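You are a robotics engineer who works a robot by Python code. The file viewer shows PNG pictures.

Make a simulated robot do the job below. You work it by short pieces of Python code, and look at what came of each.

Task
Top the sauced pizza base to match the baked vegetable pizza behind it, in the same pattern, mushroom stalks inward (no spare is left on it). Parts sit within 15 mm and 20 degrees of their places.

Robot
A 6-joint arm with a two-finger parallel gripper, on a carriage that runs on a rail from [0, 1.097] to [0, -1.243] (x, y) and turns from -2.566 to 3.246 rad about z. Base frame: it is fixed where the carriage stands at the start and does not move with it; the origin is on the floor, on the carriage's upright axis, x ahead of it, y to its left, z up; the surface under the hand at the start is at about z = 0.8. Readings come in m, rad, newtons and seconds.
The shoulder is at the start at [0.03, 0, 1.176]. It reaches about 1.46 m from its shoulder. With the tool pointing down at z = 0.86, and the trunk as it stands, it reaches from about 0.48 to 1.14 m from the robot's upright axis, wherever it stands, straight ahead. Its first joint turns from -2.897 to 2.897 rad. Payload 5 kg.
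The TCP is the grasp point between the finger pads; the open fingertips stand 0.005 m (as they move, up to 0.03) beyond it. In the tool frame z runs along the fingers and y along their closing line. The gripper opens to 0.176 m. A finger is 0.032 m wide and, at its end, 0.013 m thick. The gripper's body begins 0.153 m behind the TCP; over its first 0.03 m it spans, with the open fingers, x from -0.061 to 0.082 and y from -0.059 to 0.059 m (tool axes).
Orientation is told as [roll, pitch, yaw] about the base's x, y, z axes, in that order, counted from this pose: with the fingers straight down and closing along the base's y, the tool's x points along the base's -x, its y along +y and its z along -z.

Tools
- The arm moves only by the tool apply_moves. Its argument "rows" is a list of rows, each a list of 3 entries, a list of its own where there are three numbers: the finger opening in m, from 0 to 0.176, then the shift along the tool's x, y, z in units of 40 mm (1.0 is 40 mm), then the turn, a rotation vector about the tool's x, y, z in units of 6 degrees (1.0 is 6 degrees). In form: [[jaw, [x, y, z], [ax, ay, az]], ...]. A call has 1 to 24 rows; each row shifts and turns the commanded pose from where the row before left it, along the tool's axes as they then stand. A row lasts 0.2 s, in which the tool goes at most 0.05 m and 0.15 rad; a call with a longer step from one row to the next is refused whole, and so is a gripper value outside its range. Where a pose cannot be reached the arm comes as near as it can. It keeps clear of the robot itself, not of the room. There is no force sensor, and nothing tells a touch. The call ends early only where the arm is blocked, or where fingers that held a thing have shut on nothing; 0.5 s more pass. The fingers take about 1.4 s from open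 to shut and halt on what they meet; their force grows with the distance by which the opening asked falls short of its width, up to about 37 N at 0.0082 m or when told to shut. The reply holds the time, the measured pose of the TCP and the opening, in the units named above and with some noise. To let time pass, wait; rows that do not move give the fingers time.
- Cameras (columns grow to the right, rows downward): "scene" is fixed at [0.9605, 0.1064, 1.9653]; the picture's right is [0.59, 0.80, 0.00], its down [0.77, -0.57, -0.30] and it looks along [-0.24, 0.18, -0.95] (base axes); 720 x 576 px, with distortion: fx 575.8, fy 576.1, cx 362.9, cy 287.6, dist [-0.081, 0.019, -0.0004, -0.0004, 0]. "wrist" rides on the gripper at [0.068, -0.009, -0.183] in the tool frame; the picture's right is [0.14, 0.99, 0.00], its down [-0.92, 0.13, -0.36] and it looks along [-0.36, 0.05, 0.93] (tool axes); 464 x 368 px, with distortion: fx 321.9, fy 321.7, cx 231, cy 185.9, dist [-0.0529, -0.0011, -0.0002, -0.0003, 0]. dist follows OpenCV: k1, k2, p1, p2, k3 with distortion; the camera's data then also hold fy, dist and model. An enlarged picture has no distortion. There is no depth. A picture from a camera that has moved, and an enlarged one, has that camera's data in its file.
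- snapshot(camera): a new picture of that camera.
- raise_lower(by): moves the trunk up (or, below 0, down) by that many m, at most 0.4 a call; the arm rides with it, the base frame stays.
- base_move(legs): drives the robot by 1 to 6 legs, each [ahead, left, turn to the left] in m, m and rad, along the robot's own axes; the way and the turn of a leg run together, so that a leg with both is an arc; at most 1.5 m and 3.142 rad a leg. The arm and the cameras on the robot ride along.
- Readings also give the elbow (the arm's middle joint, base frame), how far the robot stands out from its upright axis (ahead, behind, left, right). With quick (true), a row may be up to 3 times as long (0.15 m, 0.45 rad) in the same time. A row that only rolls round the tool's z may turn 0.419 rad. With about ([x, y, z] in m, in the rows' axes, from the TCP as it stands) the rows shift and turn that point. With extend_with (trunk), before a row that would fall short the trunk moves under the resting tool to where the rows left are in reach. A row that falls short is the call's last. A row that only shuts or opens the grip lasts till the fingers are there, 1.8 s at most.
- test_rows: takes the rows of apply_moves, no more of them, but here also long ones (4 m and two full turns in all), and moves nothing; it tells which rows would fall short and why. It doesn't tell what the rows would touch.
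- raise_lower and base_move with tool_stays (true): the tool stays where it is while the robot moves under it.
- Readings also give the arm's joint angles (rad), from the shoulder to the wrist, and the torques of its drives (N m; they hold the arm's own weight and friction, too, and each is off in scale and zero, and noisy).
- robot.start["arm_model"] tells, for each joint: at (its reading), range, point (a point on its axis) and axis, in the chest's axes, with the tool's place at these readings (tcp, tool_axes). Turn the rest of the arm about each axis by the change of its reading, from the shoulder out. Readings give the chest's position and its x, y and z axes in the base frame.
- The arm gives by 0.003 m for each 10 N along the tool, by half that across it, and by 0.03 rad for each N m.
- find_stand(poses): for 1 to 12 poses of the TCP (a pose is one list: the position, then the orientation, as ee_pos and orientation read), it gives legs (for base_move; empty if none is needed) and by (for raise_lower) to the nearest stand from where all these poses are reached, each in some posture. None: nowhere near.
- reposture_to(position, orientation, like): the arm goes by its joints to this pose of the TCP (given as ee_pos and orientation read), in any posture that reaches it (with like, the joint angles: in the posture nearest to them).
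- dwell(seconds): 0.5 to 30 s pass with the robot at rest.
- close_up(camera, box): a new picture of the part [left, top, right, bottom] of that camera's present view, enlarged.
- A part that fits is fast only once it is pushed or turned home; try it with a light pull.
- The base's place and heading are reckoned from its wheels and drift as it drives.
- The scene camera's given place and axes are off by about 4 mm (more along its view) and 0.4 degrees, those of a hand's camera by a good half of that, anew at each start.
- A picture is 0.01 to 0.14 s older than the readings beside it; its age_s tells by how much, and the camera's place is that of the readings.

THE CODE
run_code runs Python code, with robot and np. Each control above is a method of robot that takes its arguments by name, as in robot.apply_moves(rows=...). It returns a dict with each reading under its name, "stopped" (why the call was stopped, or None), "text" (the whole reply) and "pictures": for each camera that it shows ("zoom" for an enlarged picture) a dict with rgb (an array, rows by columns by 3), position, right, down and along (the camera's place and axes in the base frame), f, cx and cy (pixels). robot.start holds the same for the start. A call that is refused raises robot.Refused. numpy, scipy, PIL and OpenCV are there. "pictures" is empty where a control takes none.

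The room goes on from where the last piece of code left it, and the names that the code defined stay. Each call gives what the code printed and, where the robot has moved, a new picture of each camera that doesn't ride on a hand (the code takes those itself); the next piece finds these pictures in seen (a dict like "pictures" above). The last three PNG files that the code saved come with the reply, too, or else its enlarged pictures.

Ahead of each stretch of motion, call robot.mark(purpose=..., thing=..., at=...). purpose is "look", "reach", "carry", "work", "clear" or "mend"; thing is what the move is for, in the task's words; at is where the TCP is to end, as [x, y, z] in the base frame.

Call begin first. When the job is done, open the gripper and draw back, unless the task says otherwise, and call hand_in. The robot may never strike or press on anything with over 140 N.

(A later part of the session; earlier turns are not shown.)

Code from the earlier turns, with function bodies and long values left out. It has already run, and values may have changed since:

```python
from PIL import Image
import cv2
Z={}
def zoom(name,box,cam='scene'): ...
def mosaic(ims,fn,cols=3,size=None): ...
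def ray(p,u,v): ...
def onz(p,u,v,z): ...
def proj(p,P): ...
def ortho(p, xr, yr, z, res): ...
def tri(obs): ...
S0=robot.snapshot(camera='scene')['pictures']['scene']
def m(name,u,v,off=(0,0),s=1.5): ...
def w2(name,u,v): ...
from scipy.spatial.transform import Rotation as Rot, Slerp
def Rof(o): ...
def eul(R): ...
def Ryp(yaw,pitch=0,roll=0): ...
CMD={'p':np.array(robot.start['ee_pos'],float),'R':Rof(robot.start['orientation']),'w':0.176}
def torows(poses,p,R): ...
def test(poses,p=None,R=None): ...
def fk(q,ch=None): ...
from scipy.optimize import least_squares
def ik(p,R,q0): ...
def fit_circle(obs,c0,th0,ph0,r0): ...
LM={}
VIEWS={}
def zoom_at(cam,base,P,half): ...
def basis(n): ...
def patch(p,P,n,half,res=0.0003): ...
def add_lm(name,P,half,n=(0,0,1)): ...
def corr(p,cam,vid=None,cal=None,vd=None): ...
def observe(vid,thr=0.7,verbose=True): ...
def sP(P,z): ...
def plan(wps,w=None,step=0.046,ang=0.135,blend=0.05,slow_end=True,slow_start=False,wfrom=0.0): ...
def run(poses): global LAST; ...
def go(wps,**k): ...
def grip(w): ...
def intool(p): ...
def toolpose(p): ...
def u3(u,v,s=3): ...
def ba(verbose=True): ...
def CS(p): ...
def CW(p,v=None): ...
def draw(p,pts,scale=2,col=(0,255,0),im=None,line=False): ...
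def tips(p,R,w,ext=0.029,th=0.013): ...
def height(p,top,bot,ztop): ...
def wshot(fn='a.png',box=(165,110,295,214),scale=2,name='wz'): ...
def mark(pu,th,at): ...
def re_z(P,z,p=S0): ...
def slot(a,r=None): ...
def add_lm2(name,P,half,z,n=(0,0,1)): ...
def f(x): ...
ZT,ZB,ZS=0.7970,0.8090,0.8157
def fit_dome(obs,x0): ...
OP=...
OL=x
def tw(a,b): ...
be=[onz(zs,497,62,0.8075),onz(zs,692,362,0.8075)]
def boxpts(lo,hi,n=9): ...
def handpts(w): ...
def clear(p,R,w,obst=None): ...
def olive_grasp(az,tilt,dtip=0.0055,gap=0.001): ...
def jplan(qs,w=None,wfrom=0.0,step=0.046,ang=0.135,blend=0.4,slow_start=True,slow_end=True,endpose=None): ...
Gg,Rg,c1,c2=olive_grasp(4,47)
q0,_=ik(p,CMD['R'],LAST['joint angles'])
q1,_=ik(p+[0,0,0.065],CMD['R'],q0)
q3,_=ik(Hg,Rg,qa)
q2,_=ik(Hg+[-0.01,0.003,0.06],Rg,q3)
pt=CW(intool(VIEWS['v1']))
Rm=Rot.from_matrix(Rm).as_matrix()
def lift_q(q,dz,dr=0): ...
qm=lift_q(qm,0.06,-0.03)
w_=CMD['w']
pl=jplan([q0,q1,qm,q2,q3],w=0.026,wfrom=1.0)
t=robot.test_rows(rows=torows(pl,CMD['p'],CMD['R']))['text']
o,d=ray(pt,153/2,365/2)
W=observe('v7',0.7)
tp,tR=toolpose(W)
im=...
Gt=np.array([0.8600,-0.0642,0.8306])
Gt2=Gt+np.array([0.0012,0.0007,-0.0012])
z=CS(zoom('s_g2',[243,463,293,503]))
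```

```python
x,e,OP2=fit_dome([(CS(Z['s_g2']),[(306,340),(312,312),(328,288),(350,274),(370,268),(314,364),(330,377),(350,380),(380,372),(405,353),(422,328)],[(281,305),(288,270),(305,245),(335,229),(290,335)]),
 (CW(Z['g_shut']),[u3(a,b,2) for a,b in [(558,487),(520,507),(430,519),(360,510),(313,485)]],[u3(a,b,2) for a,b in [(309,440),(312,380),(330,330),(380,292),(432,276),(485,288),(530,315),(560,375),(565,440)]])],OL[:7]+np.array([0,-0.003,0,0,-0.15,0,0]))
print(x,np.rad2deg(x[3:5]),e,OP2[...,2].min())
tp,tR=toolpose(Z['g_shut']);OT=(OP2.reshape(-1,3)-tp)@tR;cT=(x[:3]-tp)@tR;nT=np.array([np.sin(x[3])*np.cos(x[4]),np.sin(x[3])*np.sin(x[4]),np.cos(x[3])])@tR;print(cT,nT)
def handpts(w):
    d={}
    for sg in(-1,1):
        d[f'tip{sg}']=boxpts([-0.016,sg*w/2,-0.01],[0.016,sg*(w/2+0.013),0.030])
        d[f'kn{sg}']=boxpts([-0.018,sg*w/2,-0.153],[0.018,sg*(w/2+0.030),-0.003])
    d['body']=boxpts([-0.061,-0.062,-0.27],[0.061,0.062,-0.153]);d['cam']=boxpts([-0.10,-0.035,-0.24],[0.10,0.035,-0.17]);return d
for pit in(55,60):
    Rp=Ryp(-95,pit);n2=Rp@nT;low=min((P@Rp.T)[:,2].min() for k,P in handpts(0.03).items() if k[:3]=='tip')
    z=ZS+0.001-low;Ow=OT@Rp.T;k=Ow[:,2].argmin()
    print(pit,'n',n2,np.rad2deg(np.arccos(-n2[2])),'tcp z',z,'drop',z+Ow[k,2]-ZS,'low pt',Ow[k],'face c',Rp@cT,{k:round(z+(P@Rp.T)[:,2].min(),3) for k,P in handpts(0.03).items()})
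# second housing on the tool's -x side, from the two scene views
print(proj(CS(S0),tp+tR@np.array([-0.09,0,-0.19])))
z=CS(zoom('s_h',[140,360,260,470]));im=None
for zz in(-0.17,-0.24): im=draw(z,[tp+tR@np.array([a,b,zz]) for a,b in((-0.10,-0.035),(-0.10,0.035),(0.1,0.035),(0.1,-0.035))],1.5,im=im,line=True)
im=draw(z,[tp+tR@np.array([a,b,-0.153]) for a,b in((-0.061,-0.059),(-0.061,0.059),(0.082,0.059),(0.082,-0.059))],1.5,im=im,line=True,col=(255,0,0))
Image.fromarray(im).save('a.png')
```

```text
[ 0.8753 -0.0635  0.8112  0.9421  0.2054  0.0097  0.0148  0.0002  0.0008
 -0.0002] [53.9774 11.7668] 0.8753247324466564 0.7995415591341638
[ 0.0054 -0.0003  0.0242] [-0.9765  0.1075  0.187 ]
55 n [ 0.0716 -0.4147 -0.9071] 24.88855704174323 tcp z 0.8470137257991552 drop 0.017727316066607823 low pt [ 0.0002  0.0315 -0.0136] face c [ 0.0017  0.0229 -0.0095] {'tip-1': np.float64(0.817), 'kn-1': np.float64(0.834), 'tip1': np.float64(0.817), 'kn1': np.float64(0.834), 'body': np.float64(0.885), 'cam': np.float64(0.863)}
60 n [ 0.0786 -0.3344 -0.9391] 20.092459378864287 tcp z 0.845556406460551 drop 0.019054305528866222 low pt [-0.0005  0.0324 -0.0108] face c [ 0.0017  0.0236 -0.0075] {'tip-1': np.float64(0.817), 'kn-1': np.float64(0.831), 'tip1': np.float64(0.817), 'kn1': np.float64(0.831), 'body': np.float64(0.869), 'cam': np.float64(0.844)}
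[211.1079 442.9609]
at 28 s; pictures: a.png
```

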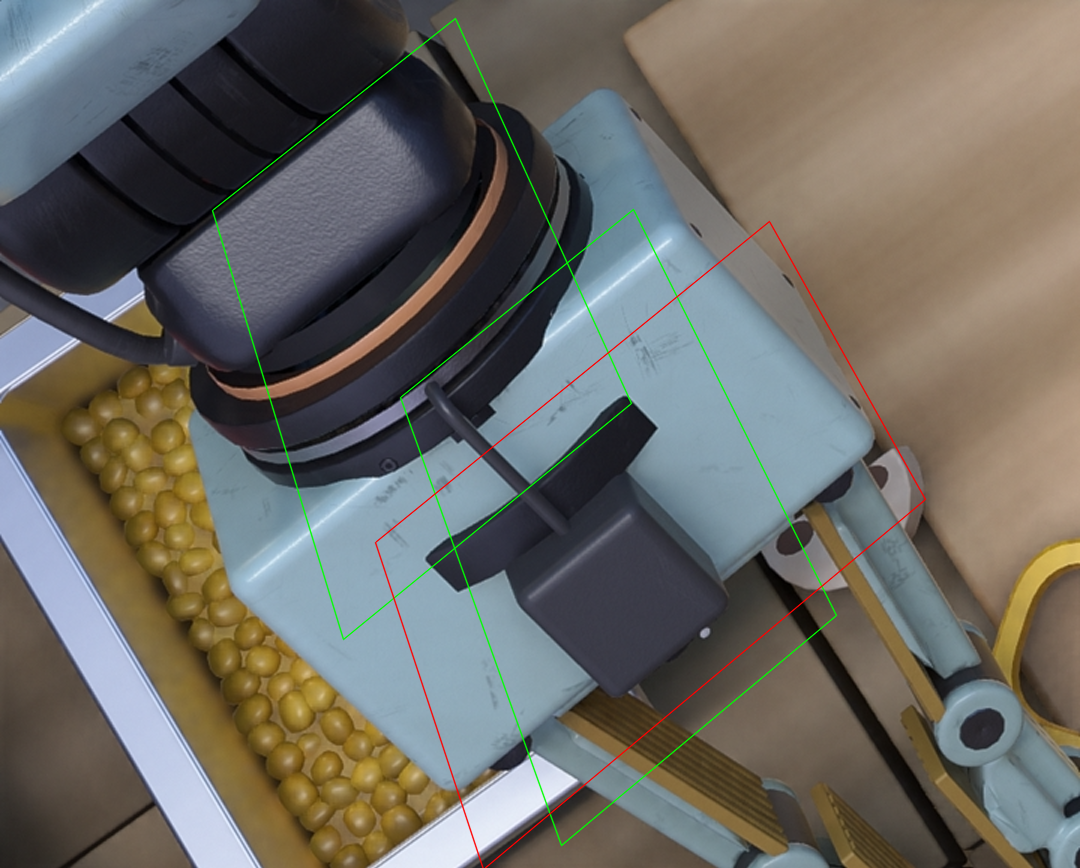

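```python
Rp=Ryp(-95,56);Pp=np.array([*(slot(0)-[0.0017,0.0228]),0.8462]);Hp=Pp+[0,0,0.012]
p=CMD['p'];q0,_=ik(p,CMD['R'],LAST['joint angles']);q1,_=ik(p+[-0.003,0,0.085],CMD['R'],q0)
qm,_=ik(np.array([0.85,0.27,0.92]),Ryp(-45,0),[-0.3,0.9,0,1.5,0,0.7,1.1]);q3,_=ik(Hp,Rp,[-0.36,1.1,0,1.6,1.7,0.95,0.45]);q2,_=ik(Hp+[0,0,0.05],Rp,q3)
pl=jplan([q0,q1,lift_q((q1+qm)/2,0.015),qm,lift_q((qm+q2)/2,0.01),q2,q3],step=0.042)
for a,b,w in pl: print(a,np.rad2deg(eul(b)).round(1),min((v[0],k,v[1]) for k,v in clear(a,b,0.0197).items()))
print(len(pl));t=robot.test_rows(rows=torows(pl[:24],CMD['p'],CMD['R']))['text'];print(t)
```

```text
[ 0.8616 -0.0635  0.8444] [  0. -47.   4.] (0.0053, 'board', 'tip1')
[ 0.8611 -0.0633  0.8763] [  0.1 -47.    3.9] (0.0116, 'box', 'kn-1')
[ 0.8711 -0.0435  0.898 ] [  4.  -42.8  -1.6] (0.0343, 'box', 'kn-1')
[ 0.8832 -0.0157  0.8929] [  7.5 -37.1  -8. ] (0.0482, 'board', 'tip-1')
[0.8921 0.015  0.8872] [  9.6 -31.4 -13.6] (0.0415, 'board', 'tip-1')
[0.897  0.0486 0.8852] [ 10.6 -25.7 -18.8] (0.0391, 'board', 'tip-1')
[0.8978 0.0851 0.8858] [ 10.6 -20.1 -23.8] (0.0397, 'board', 'tip-1')
[0.8943 0.1242 0.8883] [  9.6 -14.7 -28.6] (0.043, 'board', 'tip-1')
[0.8869 0.1638 0.8927] [  7.9  -9.9 -33.2] (0.0486, 'board', 'tip-1')
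[0.8763 0.2023 0.9   ] [  5.5  -5.8 -37.5] (0.0575, 'board', 'tip-1')
[0.8618 0.2394 0.9075] [  3.1  -2.1 -41.6] (0.0667, 'board', 'tip-1')
[0.8424 0.2749 0.9095] [  1.5   2.1 -45.5] (0.0693, 'board', 'tip-1')
[0.8211 0.3092 0.9062] [  1.1   7.2 -48.8] (0.065, 'board', 'tip-1')
[0.8005 0.3436 0.8998] [  1.6  13.  -52.1] (0.0579, 'board', 'tip-1')
[0.7828 0.3799 0.896 ] [  2.2  19.  -55.7] (0.0646, 'table', 'tip-1')
[0.7692 0.4174 0.8954] [  2.8  25.2 -59.6] (0.0551, 'pizza', 'tip1')
[0.761  0.4538 0.8966] [  3.2  31.2 -63.9] (0.0392, 'pizza', 'tip1')
[0.7586 0.4879 0.8989] [  3.3  36.9 -68.6] (0.0383, 'pizza', 'tip-1')
[0.7618 0.5187 0.9018] [  3.2  42.3 -73.9] (0.0419, 'pizza', 'tip-1')
[0.7706 0.5453 0.9046] [  2.7  47.2 -79.8] (0.0458, 'pizza', 'tip-1')
[0.7844 0.5669 0.9049] [  1.7  51.7 -86.5] (0.0474, 'pizza', 'tip-1')
[0.8025 0.5827 0.8937] [  0.2  55.6 -94. ] (0.0375, 'pizza', 'tip-1')
[0.805  0.5841 0.8696] [ -0.  56. -95.] (0.0136, 'pizza', 'tip-1')
[0.8048 0.584  0.8582] [ -0.  56. -95.] (0.0022, 'pizza', 'tip-1')
24
every row is in reach
at 28 s; pictures: scene
```

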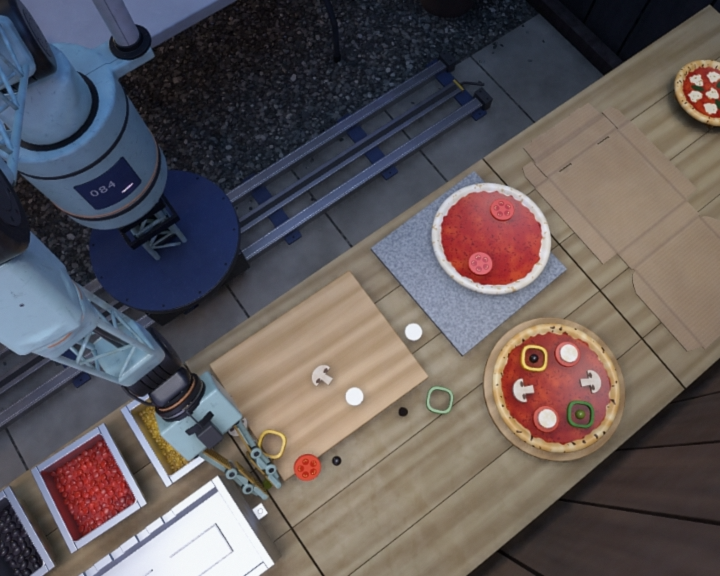

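```python
mark('carry','green olive',Pp);run(pl)
z=CW(wshot('a.png',box=(185,110,285,190),name='g_hov'));print(toolpose(Z['g_hov'])[0],fk(LAST['joint angles'])[0])
W=observe('v8',0.8);Image.fromarray(cv2.resize(W['rgb'],None,fx=2,fy=2,interpolation=cv2.INTER_CUBIC)).save('b.png')
z=CS(zoom('s_g3',[455,220,545,292]));im=draw(z,[[*slot(0),ZS],[*slot(300),ZS+0.009]],1.5);Image.fromarray(im).save('c.png')
```

```text
24 rows; t 33.4 pos [0.8063, 0.5828, 0.8624] err mm [ 1.5 -1.2  4.2] ang [-0.0036 -0.0025 -0.0011] w 0.0193 q [-0.389, 1.045, 0.0, 1.689, 1.744, 0.843, 0.487] tau [2.29, -74.23, -6.31, -9.75, 0.76, 2.97, -0.17] chest [-0.0005, 0.0002, 1.1758]  
[0.8051 0.5828 0.8625] [0.8058 0.5832 0.8624]
v8 [('j5', 0.98, [0.5, 3.5]), ('b2', 0.97, [-2.2, 3.0]), ('b6', 0.91, [-1.9, 2.7])]
at 33 s; pictures: scene, a.png, b.png, c.png
```

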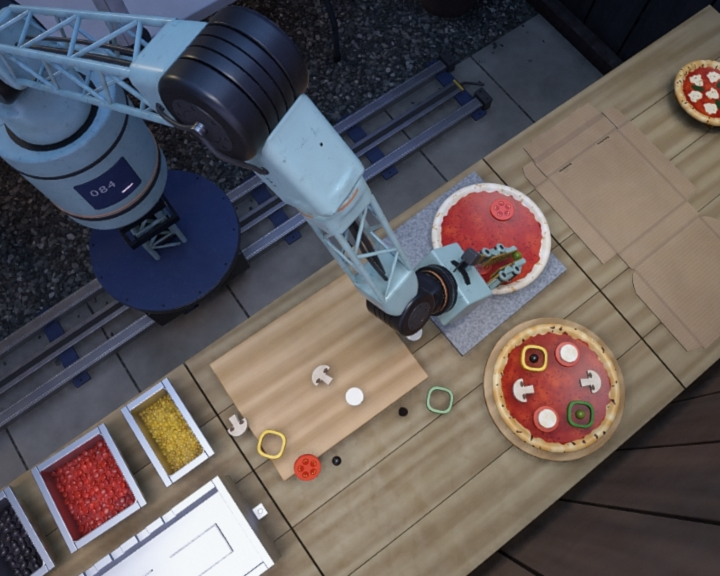

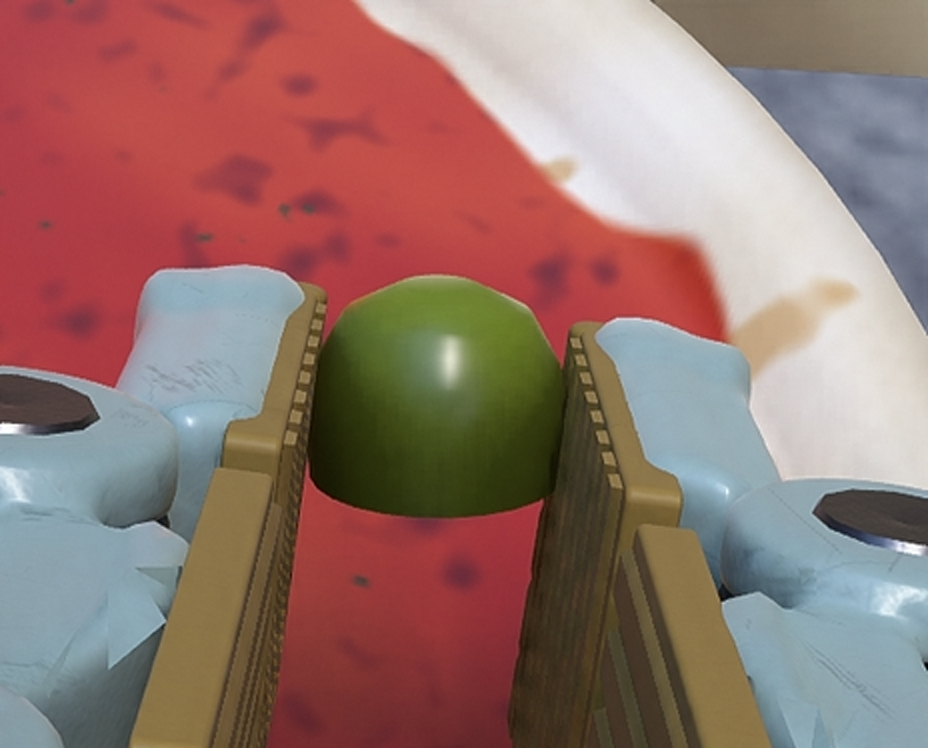

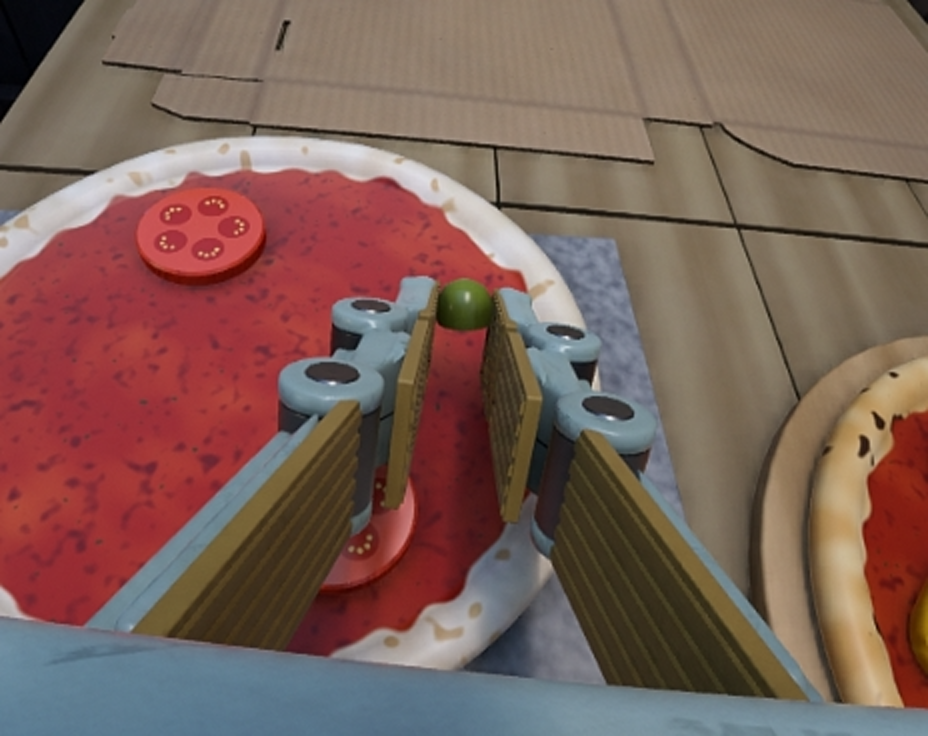

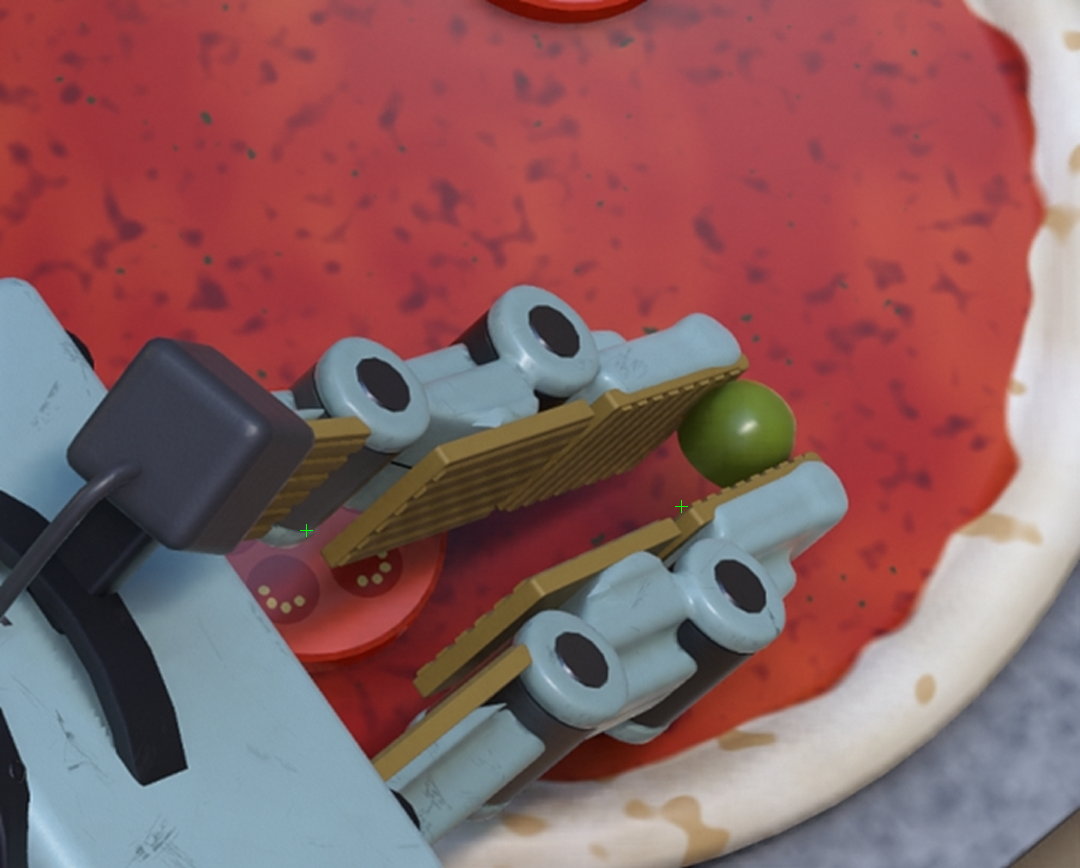

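```python
def sync(pic=None):
    W=pic or robot.snapshot(camera='wrist')['pictures']['wrist']
    a=(toolpose(W)[0]+np.array(LAST['ee_pos'])+fk(LAST['joint angles'])[0])/3;d=a-CMD['p'];CMD['p']=a;print('sync mm',(d*1000).round(1))
sync();Pp[2]=0.8458
mark('carry','green olive',Pp);go([(Pp,Rp)])
mark('clear','green olive',Pp);grip(0.027)
z=CW(wshot('a.png',box=(175,120,295,216),name='g_rel'))
z=CS(zoom('s_g3',[475,230,545,286]));im=draw(z,[[*slot(0),ZS]],1.5);Image.fromarray(im).save('c.png')
```

```text
sync mm [ 0.9 -1.1  4.2]
2 rows; t 34.1 pos [0.8036, 0.5838, 0.8473] err mm [-1.2 -0.2  1.5] ang [0.0018 0.0015 0.0036] w 0.0193 q [-0.389, 1.068, 0.0, 1.682, 1.756, 0.85, 0.471] tau [2.33, -67.31, -7.7, -6.5, 0.45, 0.65, -0.18] chest [-0.0008, -0.0, 1.1759]  
1 rows; t 34.9 pos [0.8037, 0.5836, 0.8475] err mm [-1.1 -0.4  1.7] ang [0.0038 0.0019 0.0004] w 0.0267 q [-0.389, 1.068, 0.0, 1.681, 1.754, 0.852, 0.473] tau [1.91, -66.24, -5.96, -6.89, -0.2, 0.51, 0.01] chest [-0.0007, -0.0001, 1.1758]
at 35 s; pictures: scene, a.png, c.png
```

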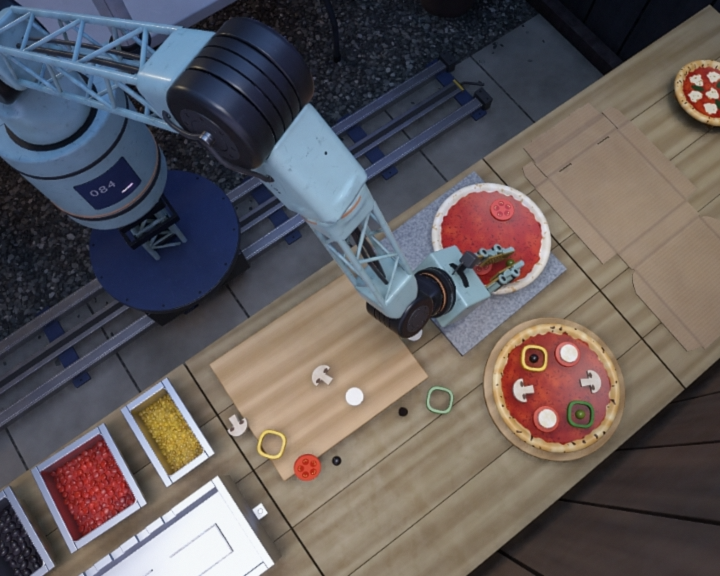

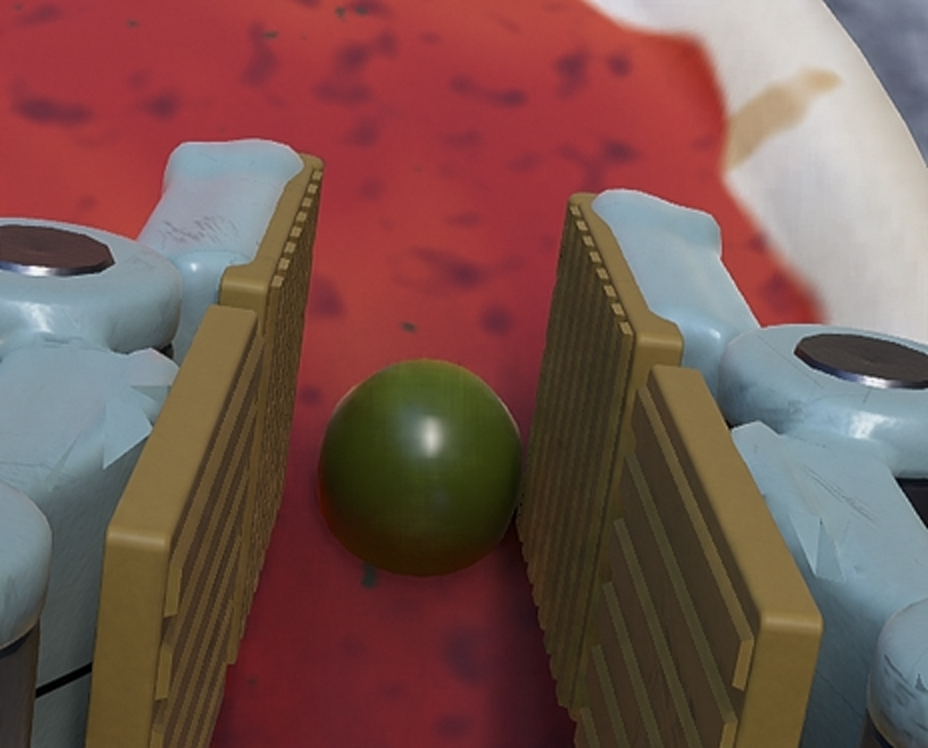

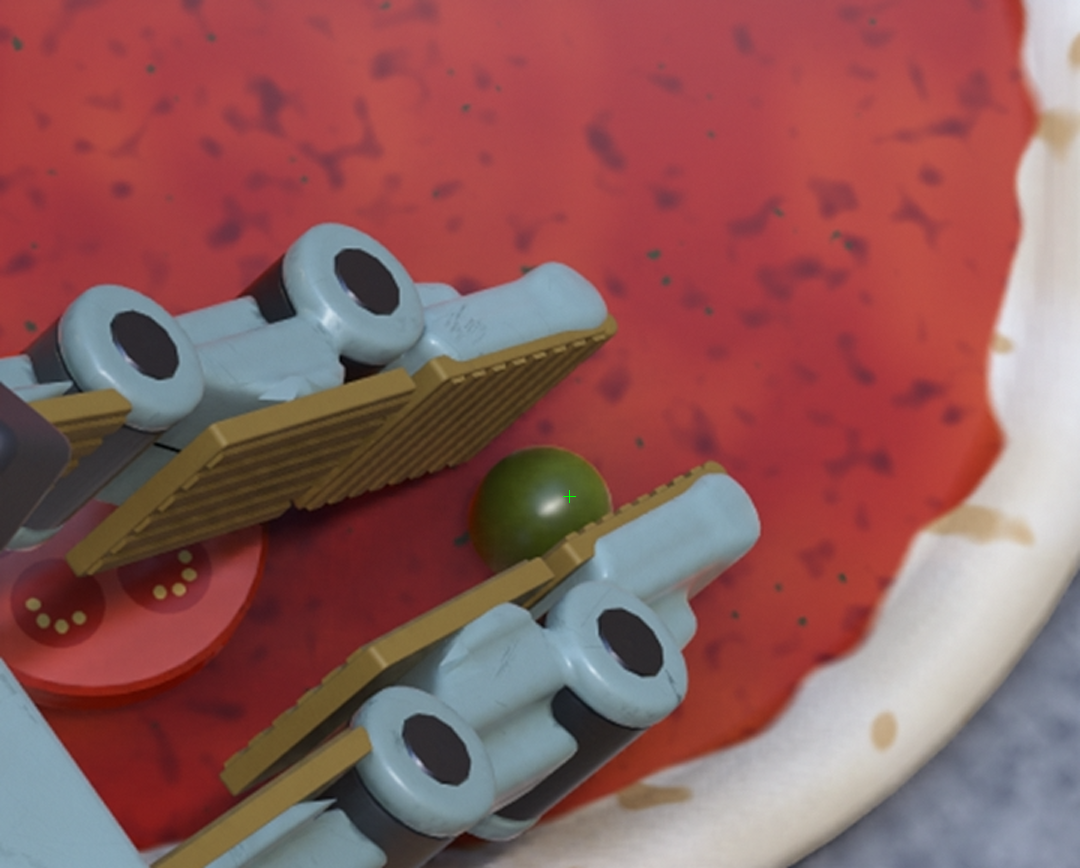

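```python
LM['b1']['alive']=False
ba()
zs=CS(Z['s_blk']);bo=onz(zs,455,299,0.80);print('black olive',bo)
tomedge=np.array([onz(zs,u,v,z) for u,v,z in[(185,255,0.818),(212,300,0.817),(229,380,0.814),(218,455,0.812),(185,520,0.81),(130,570,0.808)]]);print(tomedge)
tomedge=np.array([np.interp(np.linspace(0,5,60),np.arange(6),tomedge[:,k]) for k in range(3)]).T
bx=onz(zs,350,135,0.808)[0];print('board x',bx)
for yaw in(0,10,15,20,25,30):
  for off in(0,0.006):
    R=Ryp(yaw);p=bo-R[:,0]*off;P=np.concatenate([boxpts([-0.016,sg*0.014,0],[0.016,sg*0.028,0],15) for sg in(-1,1)])@R.T+p
    print(yaw,off,'board',round(P[:,0].min()-bx,4),'tom',np.linalg.norm(P[:,None,:2]-tomedge[None,:,:2],axis=2).min().round(4),np.linalg.norm(P[:,:2]-LM['tomC']['P'][:2],axis=1).min().round(4))
```

```text
scene [-0.001  -0.0015 -0.001   0.0038 -0.005  -0.0009] 
wrist [ 0.0001  0.0011 -0.0029 -0.0037  0.0022  0.0015] 
ext {0.0468: array([0.0287, 0.    ]), 0.068: array([0.028 , 0.0004]), 0.176: array([0.0039, 0.0003])} {0.0468: array([0.0012, 0.0005]), 0.068: array([0.0011, 0.0005]), 0.176: array([0.0007, 0.0006])} hw 0.015590284834676968
j1 [ 0.834  -0.0735  0.7992] [0.0007 0.0005 0.0008]
j2 [ 0.7021 -0.0736  0.7991] [0.0007 0.0006 0.0009]
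j3 [ 0.9679 -0.0746  0.7992] [0.0009 0.0006 0.0008]
j4 [0.8341 0.7263 0.7992] [0.0005 0.0006 0.0008]
j5 [0.9667 0.7253 0.7993] [0.0006 0.0006 0.0008]
mushA [0.7641 0.1413 0.8201] [0.0006 0.0005 0.0009]
mushB [ 0.7459 -0.0383  0.8191] [0.0007 0.0005 0.0013]
tomC [0.8935 0.0161 0.8181] [0.0007 0.0005 0.0011]
tomA [0.6248 0.2625 0.8198] [0.0005 0.0004 0.0012]
tomB [0.6572 0.3444 0.8086] [0.0005 0.0005 0.0015]
b0 [0.7356 0.6075 0.8177] [0.0004 0.0004 0.0009]
b1 [0.807  0.6076 0.8177] [0.0004 0.0004 0.0008]
b2 [0.6642 0.6077 0.8178] [0.0005 0.0006 0.0009]
g1 [0.8526 0.4427 0.8117] [0.0004 0.0004 0.0008]
g2 [0.6456 0.4328 0.8116] [0.0004 0.0004 0.0008]
b5 [0.7502 0.5825 0.8177] [0.0004 0.0005 0.0009]
b6 [0.6432 0.6085 0.8178] [0.0005 0.0005 0.0008]
b7 [0.7753 0.5392 0.8176] [0.0005 0.0005 0.0008]
b8 [0.7742 0.6312 0.8177] [0.0004 0.0004 0.0008]
b9 [0.6571 0.5633 0.8178] [0.0005 0.0004 0.0008]
big res []
finger res [-0.1  0.1 -0.  -0.3 -0.2 -0.4 -0.4 -0.1  0.3  0.3 -0.  -0.7 -0.3 -0.1
 -0.2  0.9  0.2  0.2  0.9 -0.2 -0.7  0. ]
black olive [0.9148 0.0686 0.8   ]
[[0.8892 0.043  0.818 ]
 [0.8961 0.0425 0.817 ]
 [0.9058 0.0383 0.814 ]
 [0.9127 0.0314 0.812 ]
 [0.9168 0.0229 0.81  ]
 [0.9176 0.013  0.808 ]]
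board x 0.8890099781193063
0 0 board 0.0098 tom 0.0002 0.025
0 0.006 board 0.0158 tom 0.0018 0.0269
10 0 board 0.0052 tom 0.0001 0.0244
10 0.006 board 0.0111 tom 0.0036 0.0283
15 0 board 0.0031 tom 0.0 0.025
15 0.006 board 0.0089 tom 0.0052 0.0296
20 0 board 0.0012 tom 0.0015 0.026
20 0.006 board 0.0068 tom 0.0069 0.0313
25 0 board -0.0005 tom 0.0032 0.0276
25 0.006 board 0.0049 tom 0.0088 0.0332
30 0 board -0.0021 tom 0.0051 0.0294
30 0.006 board 0.0031 tom 0.0109 0.0353
at 35 s; pictures: none, as the robot has not moved
```

```python
ZT,ZB,ZS=0.7992,0.8112,0.8177;BC=np.array([0.7362,0.6066,ZS])
Rb=Ryp(20);Gb=bo-Rb[:,0]*0.005;Gb[2]=ZT+0.0308;p=CMD['p']
pl=plan([(p+[0,-0.005,0.06],Rp),([0.87,0.33,0.915],Ryp(-35,15)),([Gb[0],Gb[1],0.905],Rb),([Gb[0],Gb[1],0.865],Rb)],slow_start=True,w=0.030,wfrom=1.0)
print([min((v[0],k,v[1]) for k,v in clear(a,b,w).items())[0] for a,b,w in pl])
t=robot.test_rows(rows=torows(pl[:24],CMD['p'],CMD['R']))['text'];print(len(pl),t);assert t.startswith('every') and len(pl)<=24
mark('reach','black olive',Gb);run(pl);sync()
W=observe('v9',0.8)
z=CW(wshot(None));im=None
for Q in tips(Gb,Rb,0.030,0.03): im=draw(z,Q,2,im=im,line=True)
circ=lambda c,r,z:[[c[0]+r*np.cos(a),c[1]+r*np.sin(a),z] for a in np.linspace(0,2*np.pi,60)]
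im=draw(z,circ(bo,0.0096,ZT),2,im=im,line=True,col=(255,0,0))
for Q in tips(Gb+[0,0,0.016],Rb,0.030,0.03): im=draw(z,Q,2,im=im,line=True,col=(255,255,0))
Image.fromarray(im).save('a.png')
def check(fn='b.png',zz=0.826):
    z=CS(zoom('pz',[425,178,557,298]));o=ortho(z,(BC[0]-0.135,BC[0]+0.135),(BC[1]-0.135,BC[1]+0.135),zz,0.0003)
    for a in range(0,360,60):
        s_=slot(a)-BC[:2];cv2.drawMarker(o,(int(round(450-s_[1]/0.0003)),int(round(450-s_[0]/0.0003))),(0,255,255),cv2.MARKER_CROSS,20,1)
    Image.fromarray(o).save(fn);return o
_=check()
```

```text
[0.005, 0.0369, 0.0467, 0.0481, 0.0477, 0.0478, 0.0541, 0.0642, 0.0787, 0.0773, 0.0712, 0.0718, 0.0708, 0.0695, 0.0696, 0.0697, 0.0691, 0.0677, 0.0605, 0.0386, 0.0269]
21 every row is in reach
21 rows; t 39.6 pos [0.9204, 0.0703, 0.8633] err mm [ 0.9  0.  -1.7] ang [0.0019 0.0007 0.0019] w 0.0295 q [-0.079, 0.941, 0.0, 1.489, 0.003, 0.714, -0.276] tau [2.99, -74.5, -6.77, -13.61, -0.01, 0.5, -0.15] chest [-0.0005, 0.0003, 1.1758]  
sync mm [ 0.4  0.1 -2.2]
v9 [('j3', 0.98, [0.5, -0.2])]
at 40 s; pictures: scene, a.png, b.png
```

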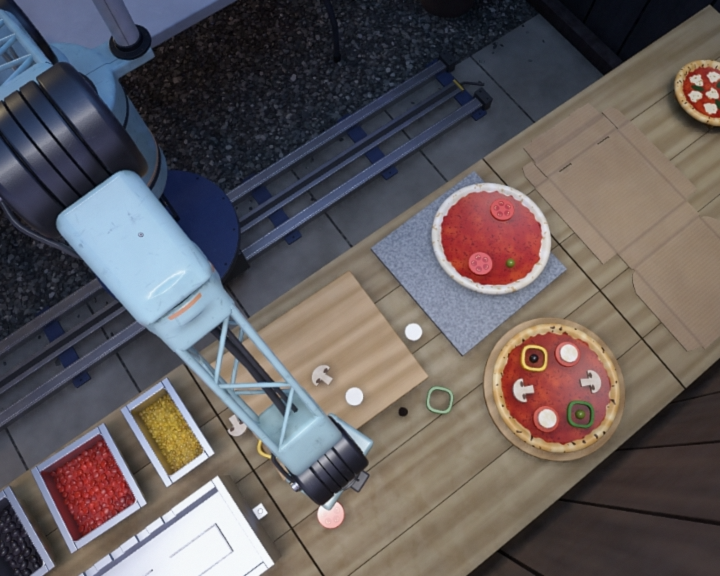

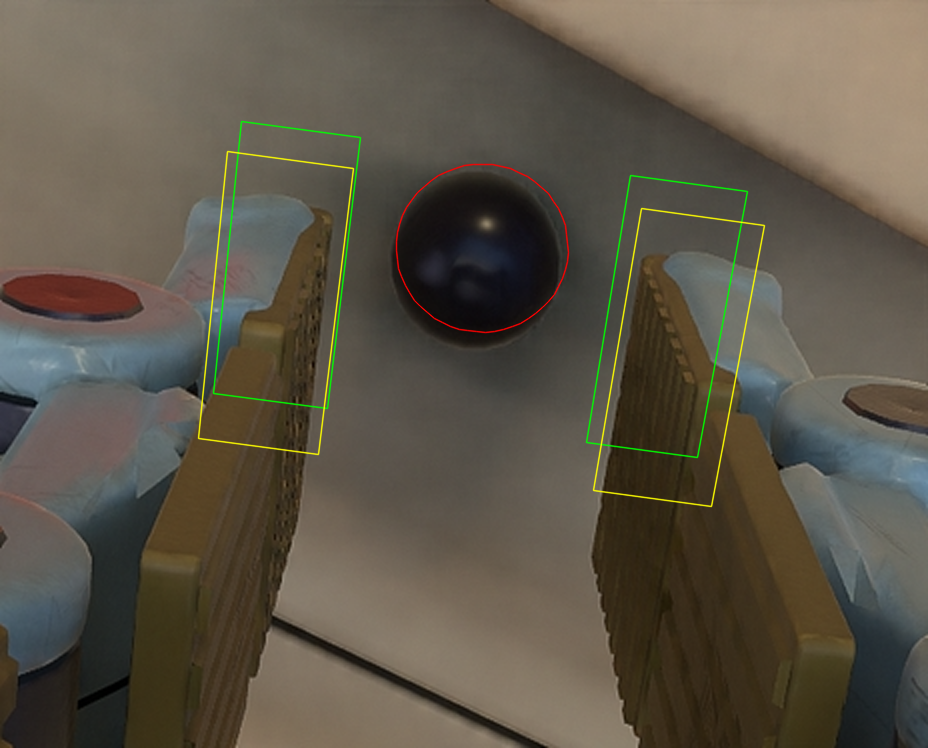

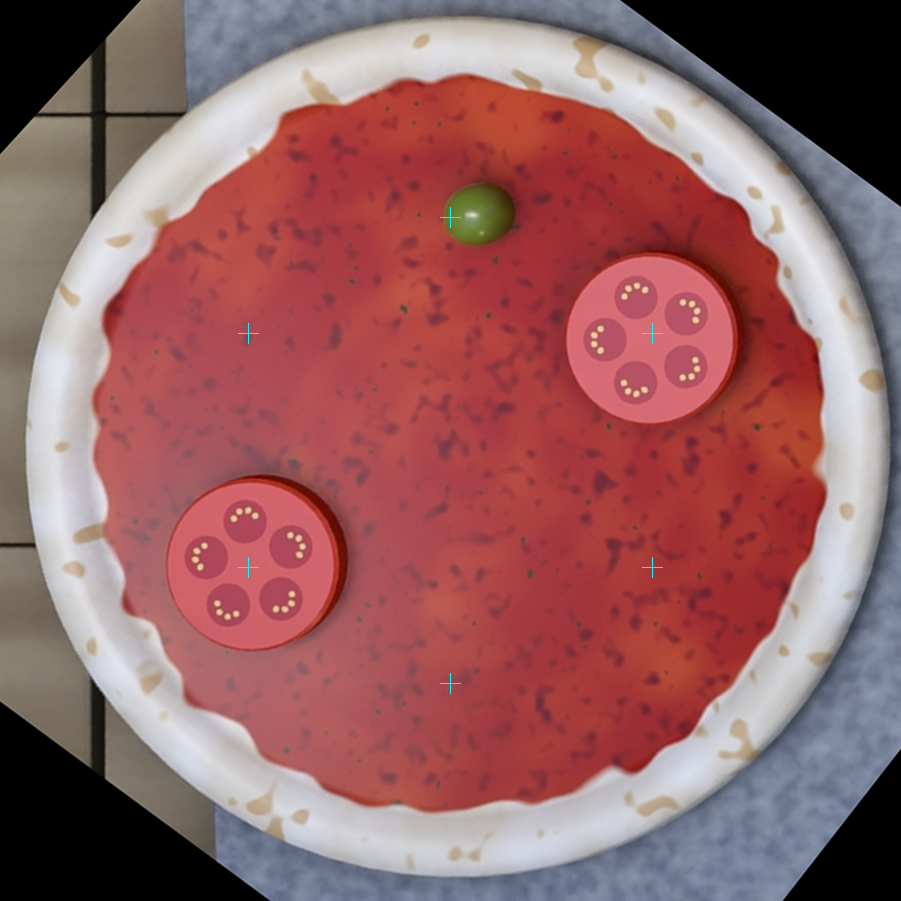

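```python
a=zoom('sp',[295,485,365,541]);Image.fromarray(cv2.resize(a['rgb'],None,fx=1.5,fy=1.5,interpolation=cv2.INTER_CUBIC)).save('a.png')
W=VIEWS['v9'];Image.fromarray(cv2.resize(W['rgb'],None,fx=2,fy=2,interpolation=cv2.INTER_CUBIC)).save('b.png')
print(onz(CS(S0),330,515,0.808),LM['tomC']['P'],proj(CW(W),LM['tomC']['P'])*2)
for a,b,w in pl: print(a,np.rad2deg(eul(b)).round(1),w)
print(LAST['text'])
```

```text
[0.9891 0.0003 0.808 ] [0.8935 0.0161 0.8181] [360.8337 180.2622]
[0.8048 0.5827 0.8611] [  0.  56. -95.] 0.027
[0.8063 0.5745 0.893 ] [  0.  56. -95.] 0.027
[0.8114 0.5541 0.9044] [  2.8  52.7 -87.8] 0.03
[0.8174 0.531  0.9076] [  5.1  48.4 -79.9] 0.03
[0.8244 0.5043 0.9086] [  6.4  43.9 -72.8] 0.03
[0.8314 0.4776 0.9095] [  6.9  39.3 -66.3] 0.03
[0.8384 0.4509 0.9105] [  6.7  34.7 -60.3] 0.03
[0.8453 0.4242 0.9115] [  6.   30.1 -54.5] 0.03
[0.8523 0.3975 0.9125] [  4.8  25.7 -48.9] 0.03
[0.8593 0.3708 0.9135] [  3.2  21.3 -43.4] 0.03
[0.8659 0.344  0.914 ] [  1.2  17.1 -37.9] 0.03
[0.8728 0.3133 0.914 ] [  0.4  14.1 -31.4] 0.03
[0.8798 0.2783 0.913 ] [  1.2  12.1 -23.8] 0.03
[0.8865 0.2433 0.9117] [  1.7  10.1 -16.4] 0.03
[0.8932 0.2082 0.9103] [ 1.8  8.  -9. ] 0.03
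[0.8999 0.1731 0.909 ] [ 1.8  5.9 -1.6] 0.03
[0.9066 0.1381 0.9076] [1.4 3.8 5.8] 0.03
[0.913  0.1044 0.9058] [ 0.8  1.8 13.1] 0.03
[0.9176 0.0802 0.8993] [ 0.  0. 20.] 0.03
[0.9195 0.0703 0.877 ] [ 0.  0. 20.] 0.03
[0.9195 0.0703 0.865 ] [ 0.  0. 20.] 0.03
clock: 39.6
ee_pos: [0.9204, 0.0703, 0.8633]
orientation: [0.002, 0.0, 0.351]
width: 0.0295
joint angles: [-0.079, 0.941, 0.0, 1.489, 0.003, 0.714, -0.276]
joint torques: [2.99, -74.5, -6.77, -13.61, -0.01, 0.5, -0.15]
elbow: [0.5805, 0.0424, 1.523]
joints allow a turn about the tool's z of: [3.142, -2.618]
trunk travel left (down, up): [-0.143, 0.207]
robot x, y, heading: [0.0008, -0.0004, 0.004]
stands out: [0.983, 0.247, 1.327, 1.473]
chest position: [-0.0005, 0.0003, 1.1758]
chest axes: [[1.0, 0.0, 0.0001], [0.0, 1.0, -0.0001], [-0.0001, 0.0001, 1.0]]
at 40 s; pictures: a.png, b.png
```

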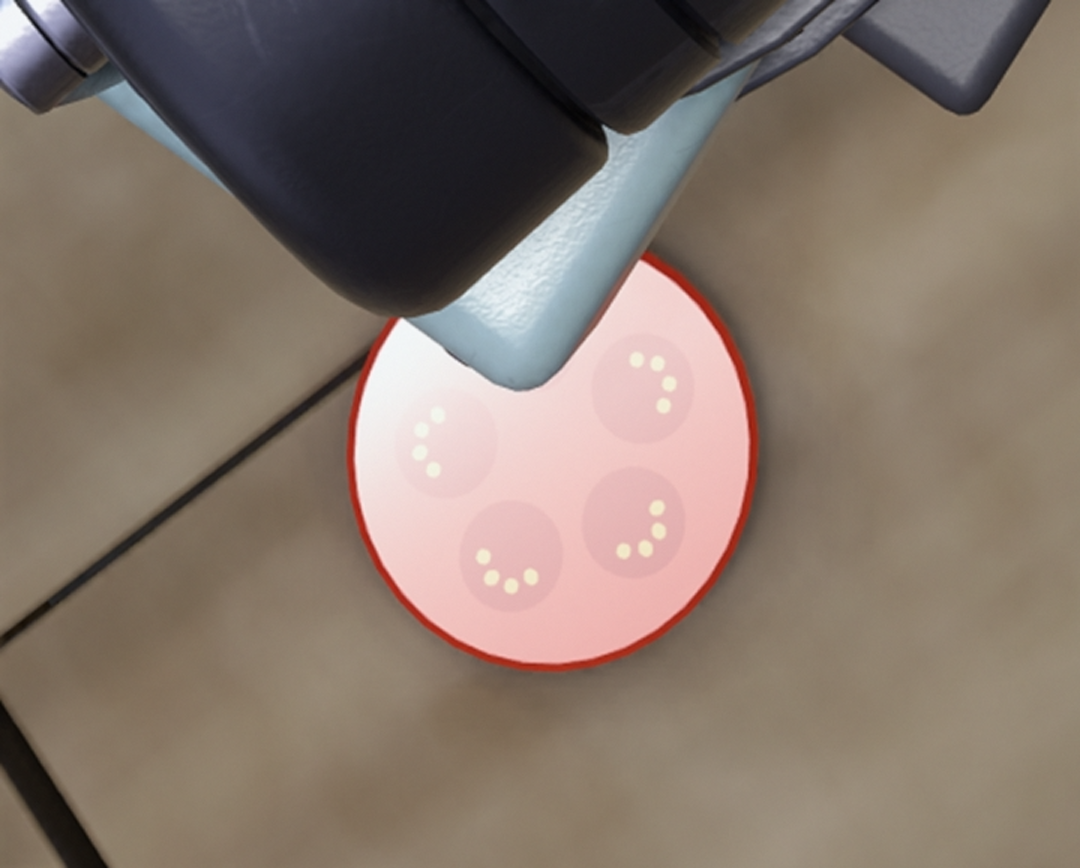

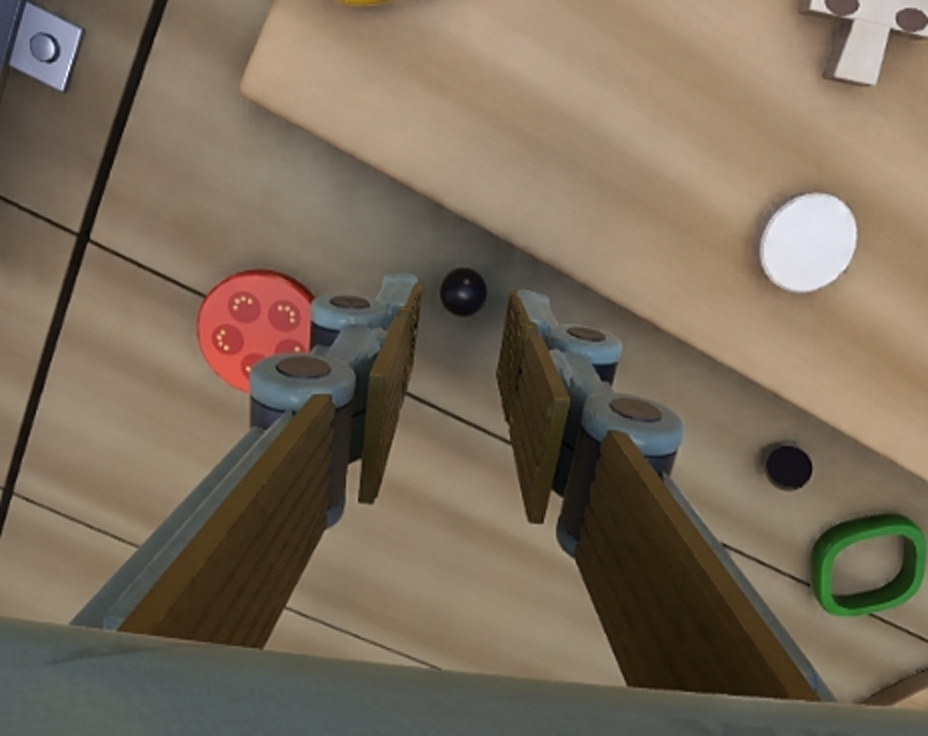

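```python
LM['tomC']['alive']=False
Gb=bo-Rb[:,0]*0.003;Gb[2]=ZT+0.0302
mark('reach','black olive',Gb);go([(Gb,Rb)]);i1=wshot(None)['rgb']
grip(0.015);z=wshot(None);mosaic([i1,z['rgb']],'a.png',2,(928,748));print(toolpose(z)[0])
```

```text
2 rows; t 40.8 pos [0.9181, 0.0697, 0.83] err mm [0.5 0.1 0.6] ang [-0.0007  0.0019  0.0019] w 0.0295 q [-0.079, 0.976, 0.0, 1.494, 0.0, 0.674, -0.272] tau [3.54, -76.3, -5.6, -14.45, -0.09, 0.39, -0.15] chest [-0.0005, 0.0002, 1.1757]  
1 rows; t 41.3 pos [0.9181, 0.0697, 0.8302] err mm [0.5 0.1 0.8] ang [0.     0.     0.0019] w 0.0189 q [-0.079, 0.974, 0.0, 1.496, 0.0, 0.672, -0.272] tau [3.06, -76.8, -6.46, -15.66, -0.07, 0.4, -0.09] chest [-0.0004, 0.0002, 1.1757]  
[0.9174 0.0696 0.8294]
at 41 s; pictures: scene, a.png
```

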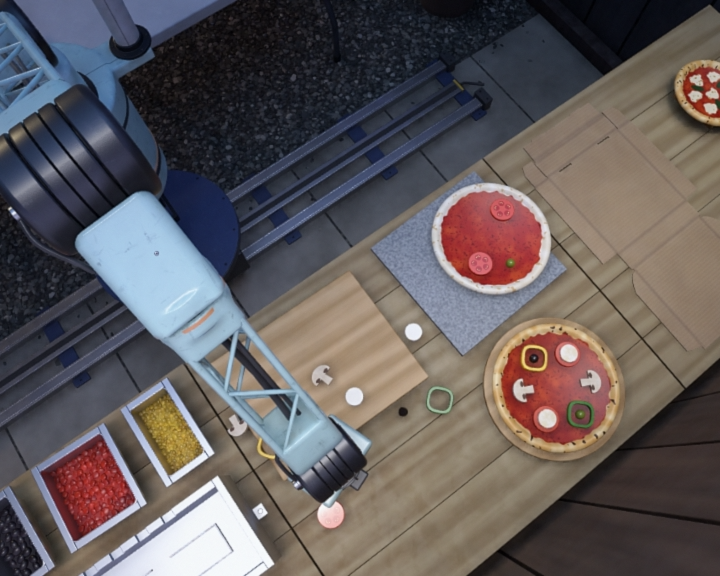

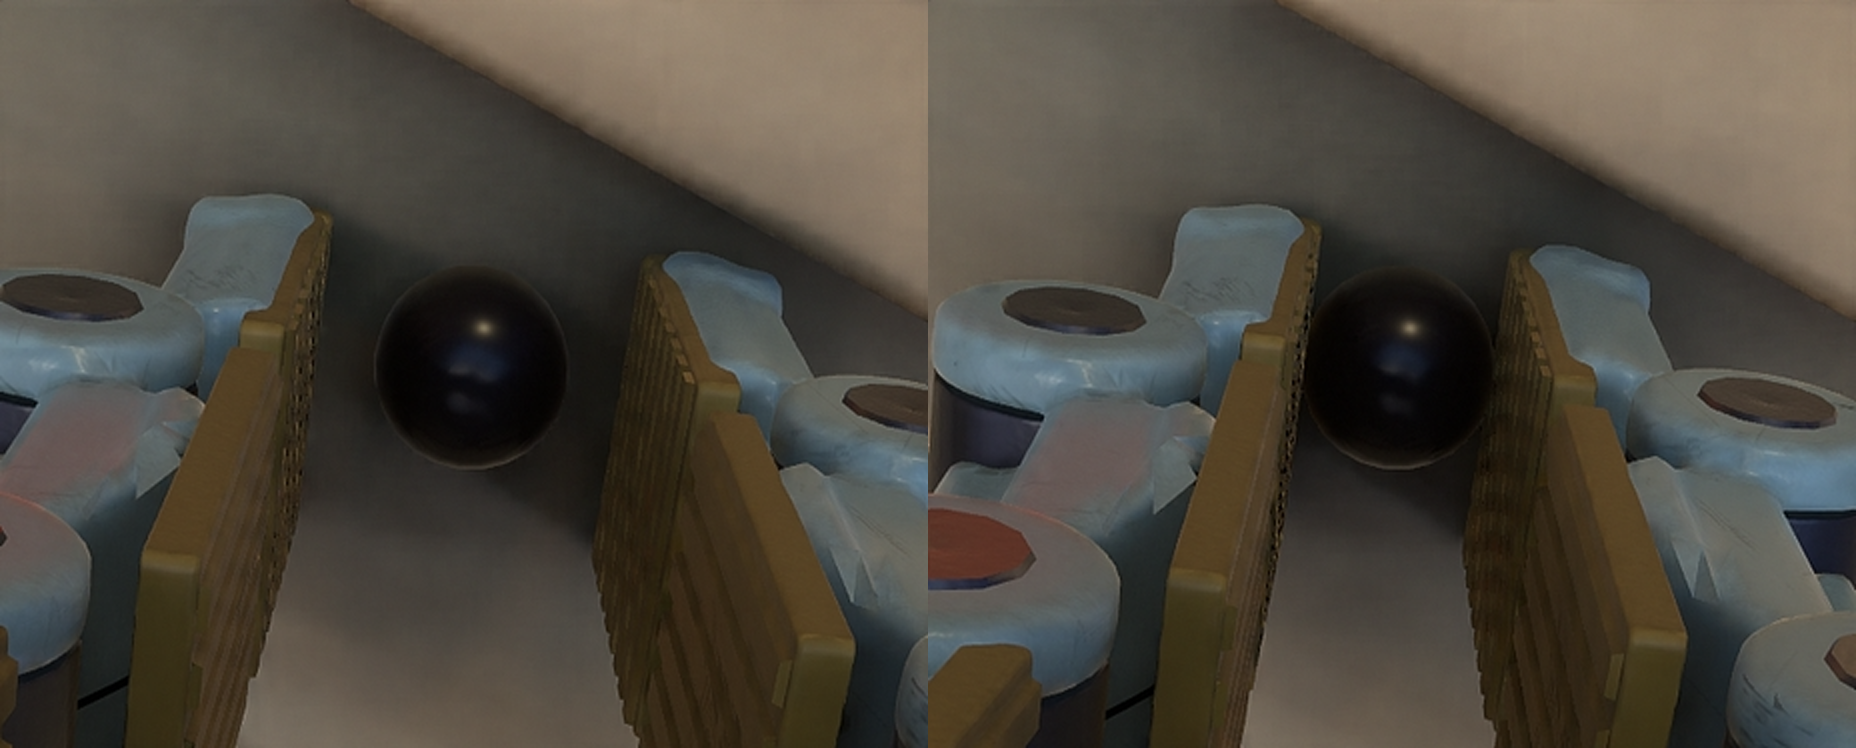

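```python
Rq=Ryp(-10);P=np.array([*slot(180),Gb[2]+ZS-ZT+0.0005])-Rq[:,0]*0.003
mark('carry','black olive',P)
go([([Gb[0],Gb[1],0.895],Rb),([P[0],P[1],0.905],Rq),(P,Rq)],slow_start=True)
z=wshot('a.png');print(toolpose(z)[0])
a=zoom('sp',[305,495,355,535]);b=zoom('s_grn',[414,380,464,420]);c=zoom('s_mb',[212,405,262,445]);d=zoom('s_yel',[246,424,296,464]);mosaic([a['rgb'],b['rgb'],c['rgb'],d['rgb']],'b.png',2)
```

```text
17 rows; t 45.2 pos [0.6685, 0.6041, 0.8531] err mm [-0.7 -2.   4.7] ang [-0.002   0.0003 -0.0015] w 0.0189 q [-0.759, 0.937, 0.0, 1.529, -0.002, 0.675, 0.937] tau [3.55, -74.41, -6.07, -13.53, -0.04, 0.32, -0.18] chest [-0.0005, 0.0001, 1.1758]  
[0.6678 0.6043 0.8527]
at 45 s; pictures: scene, a.png, b.png
```

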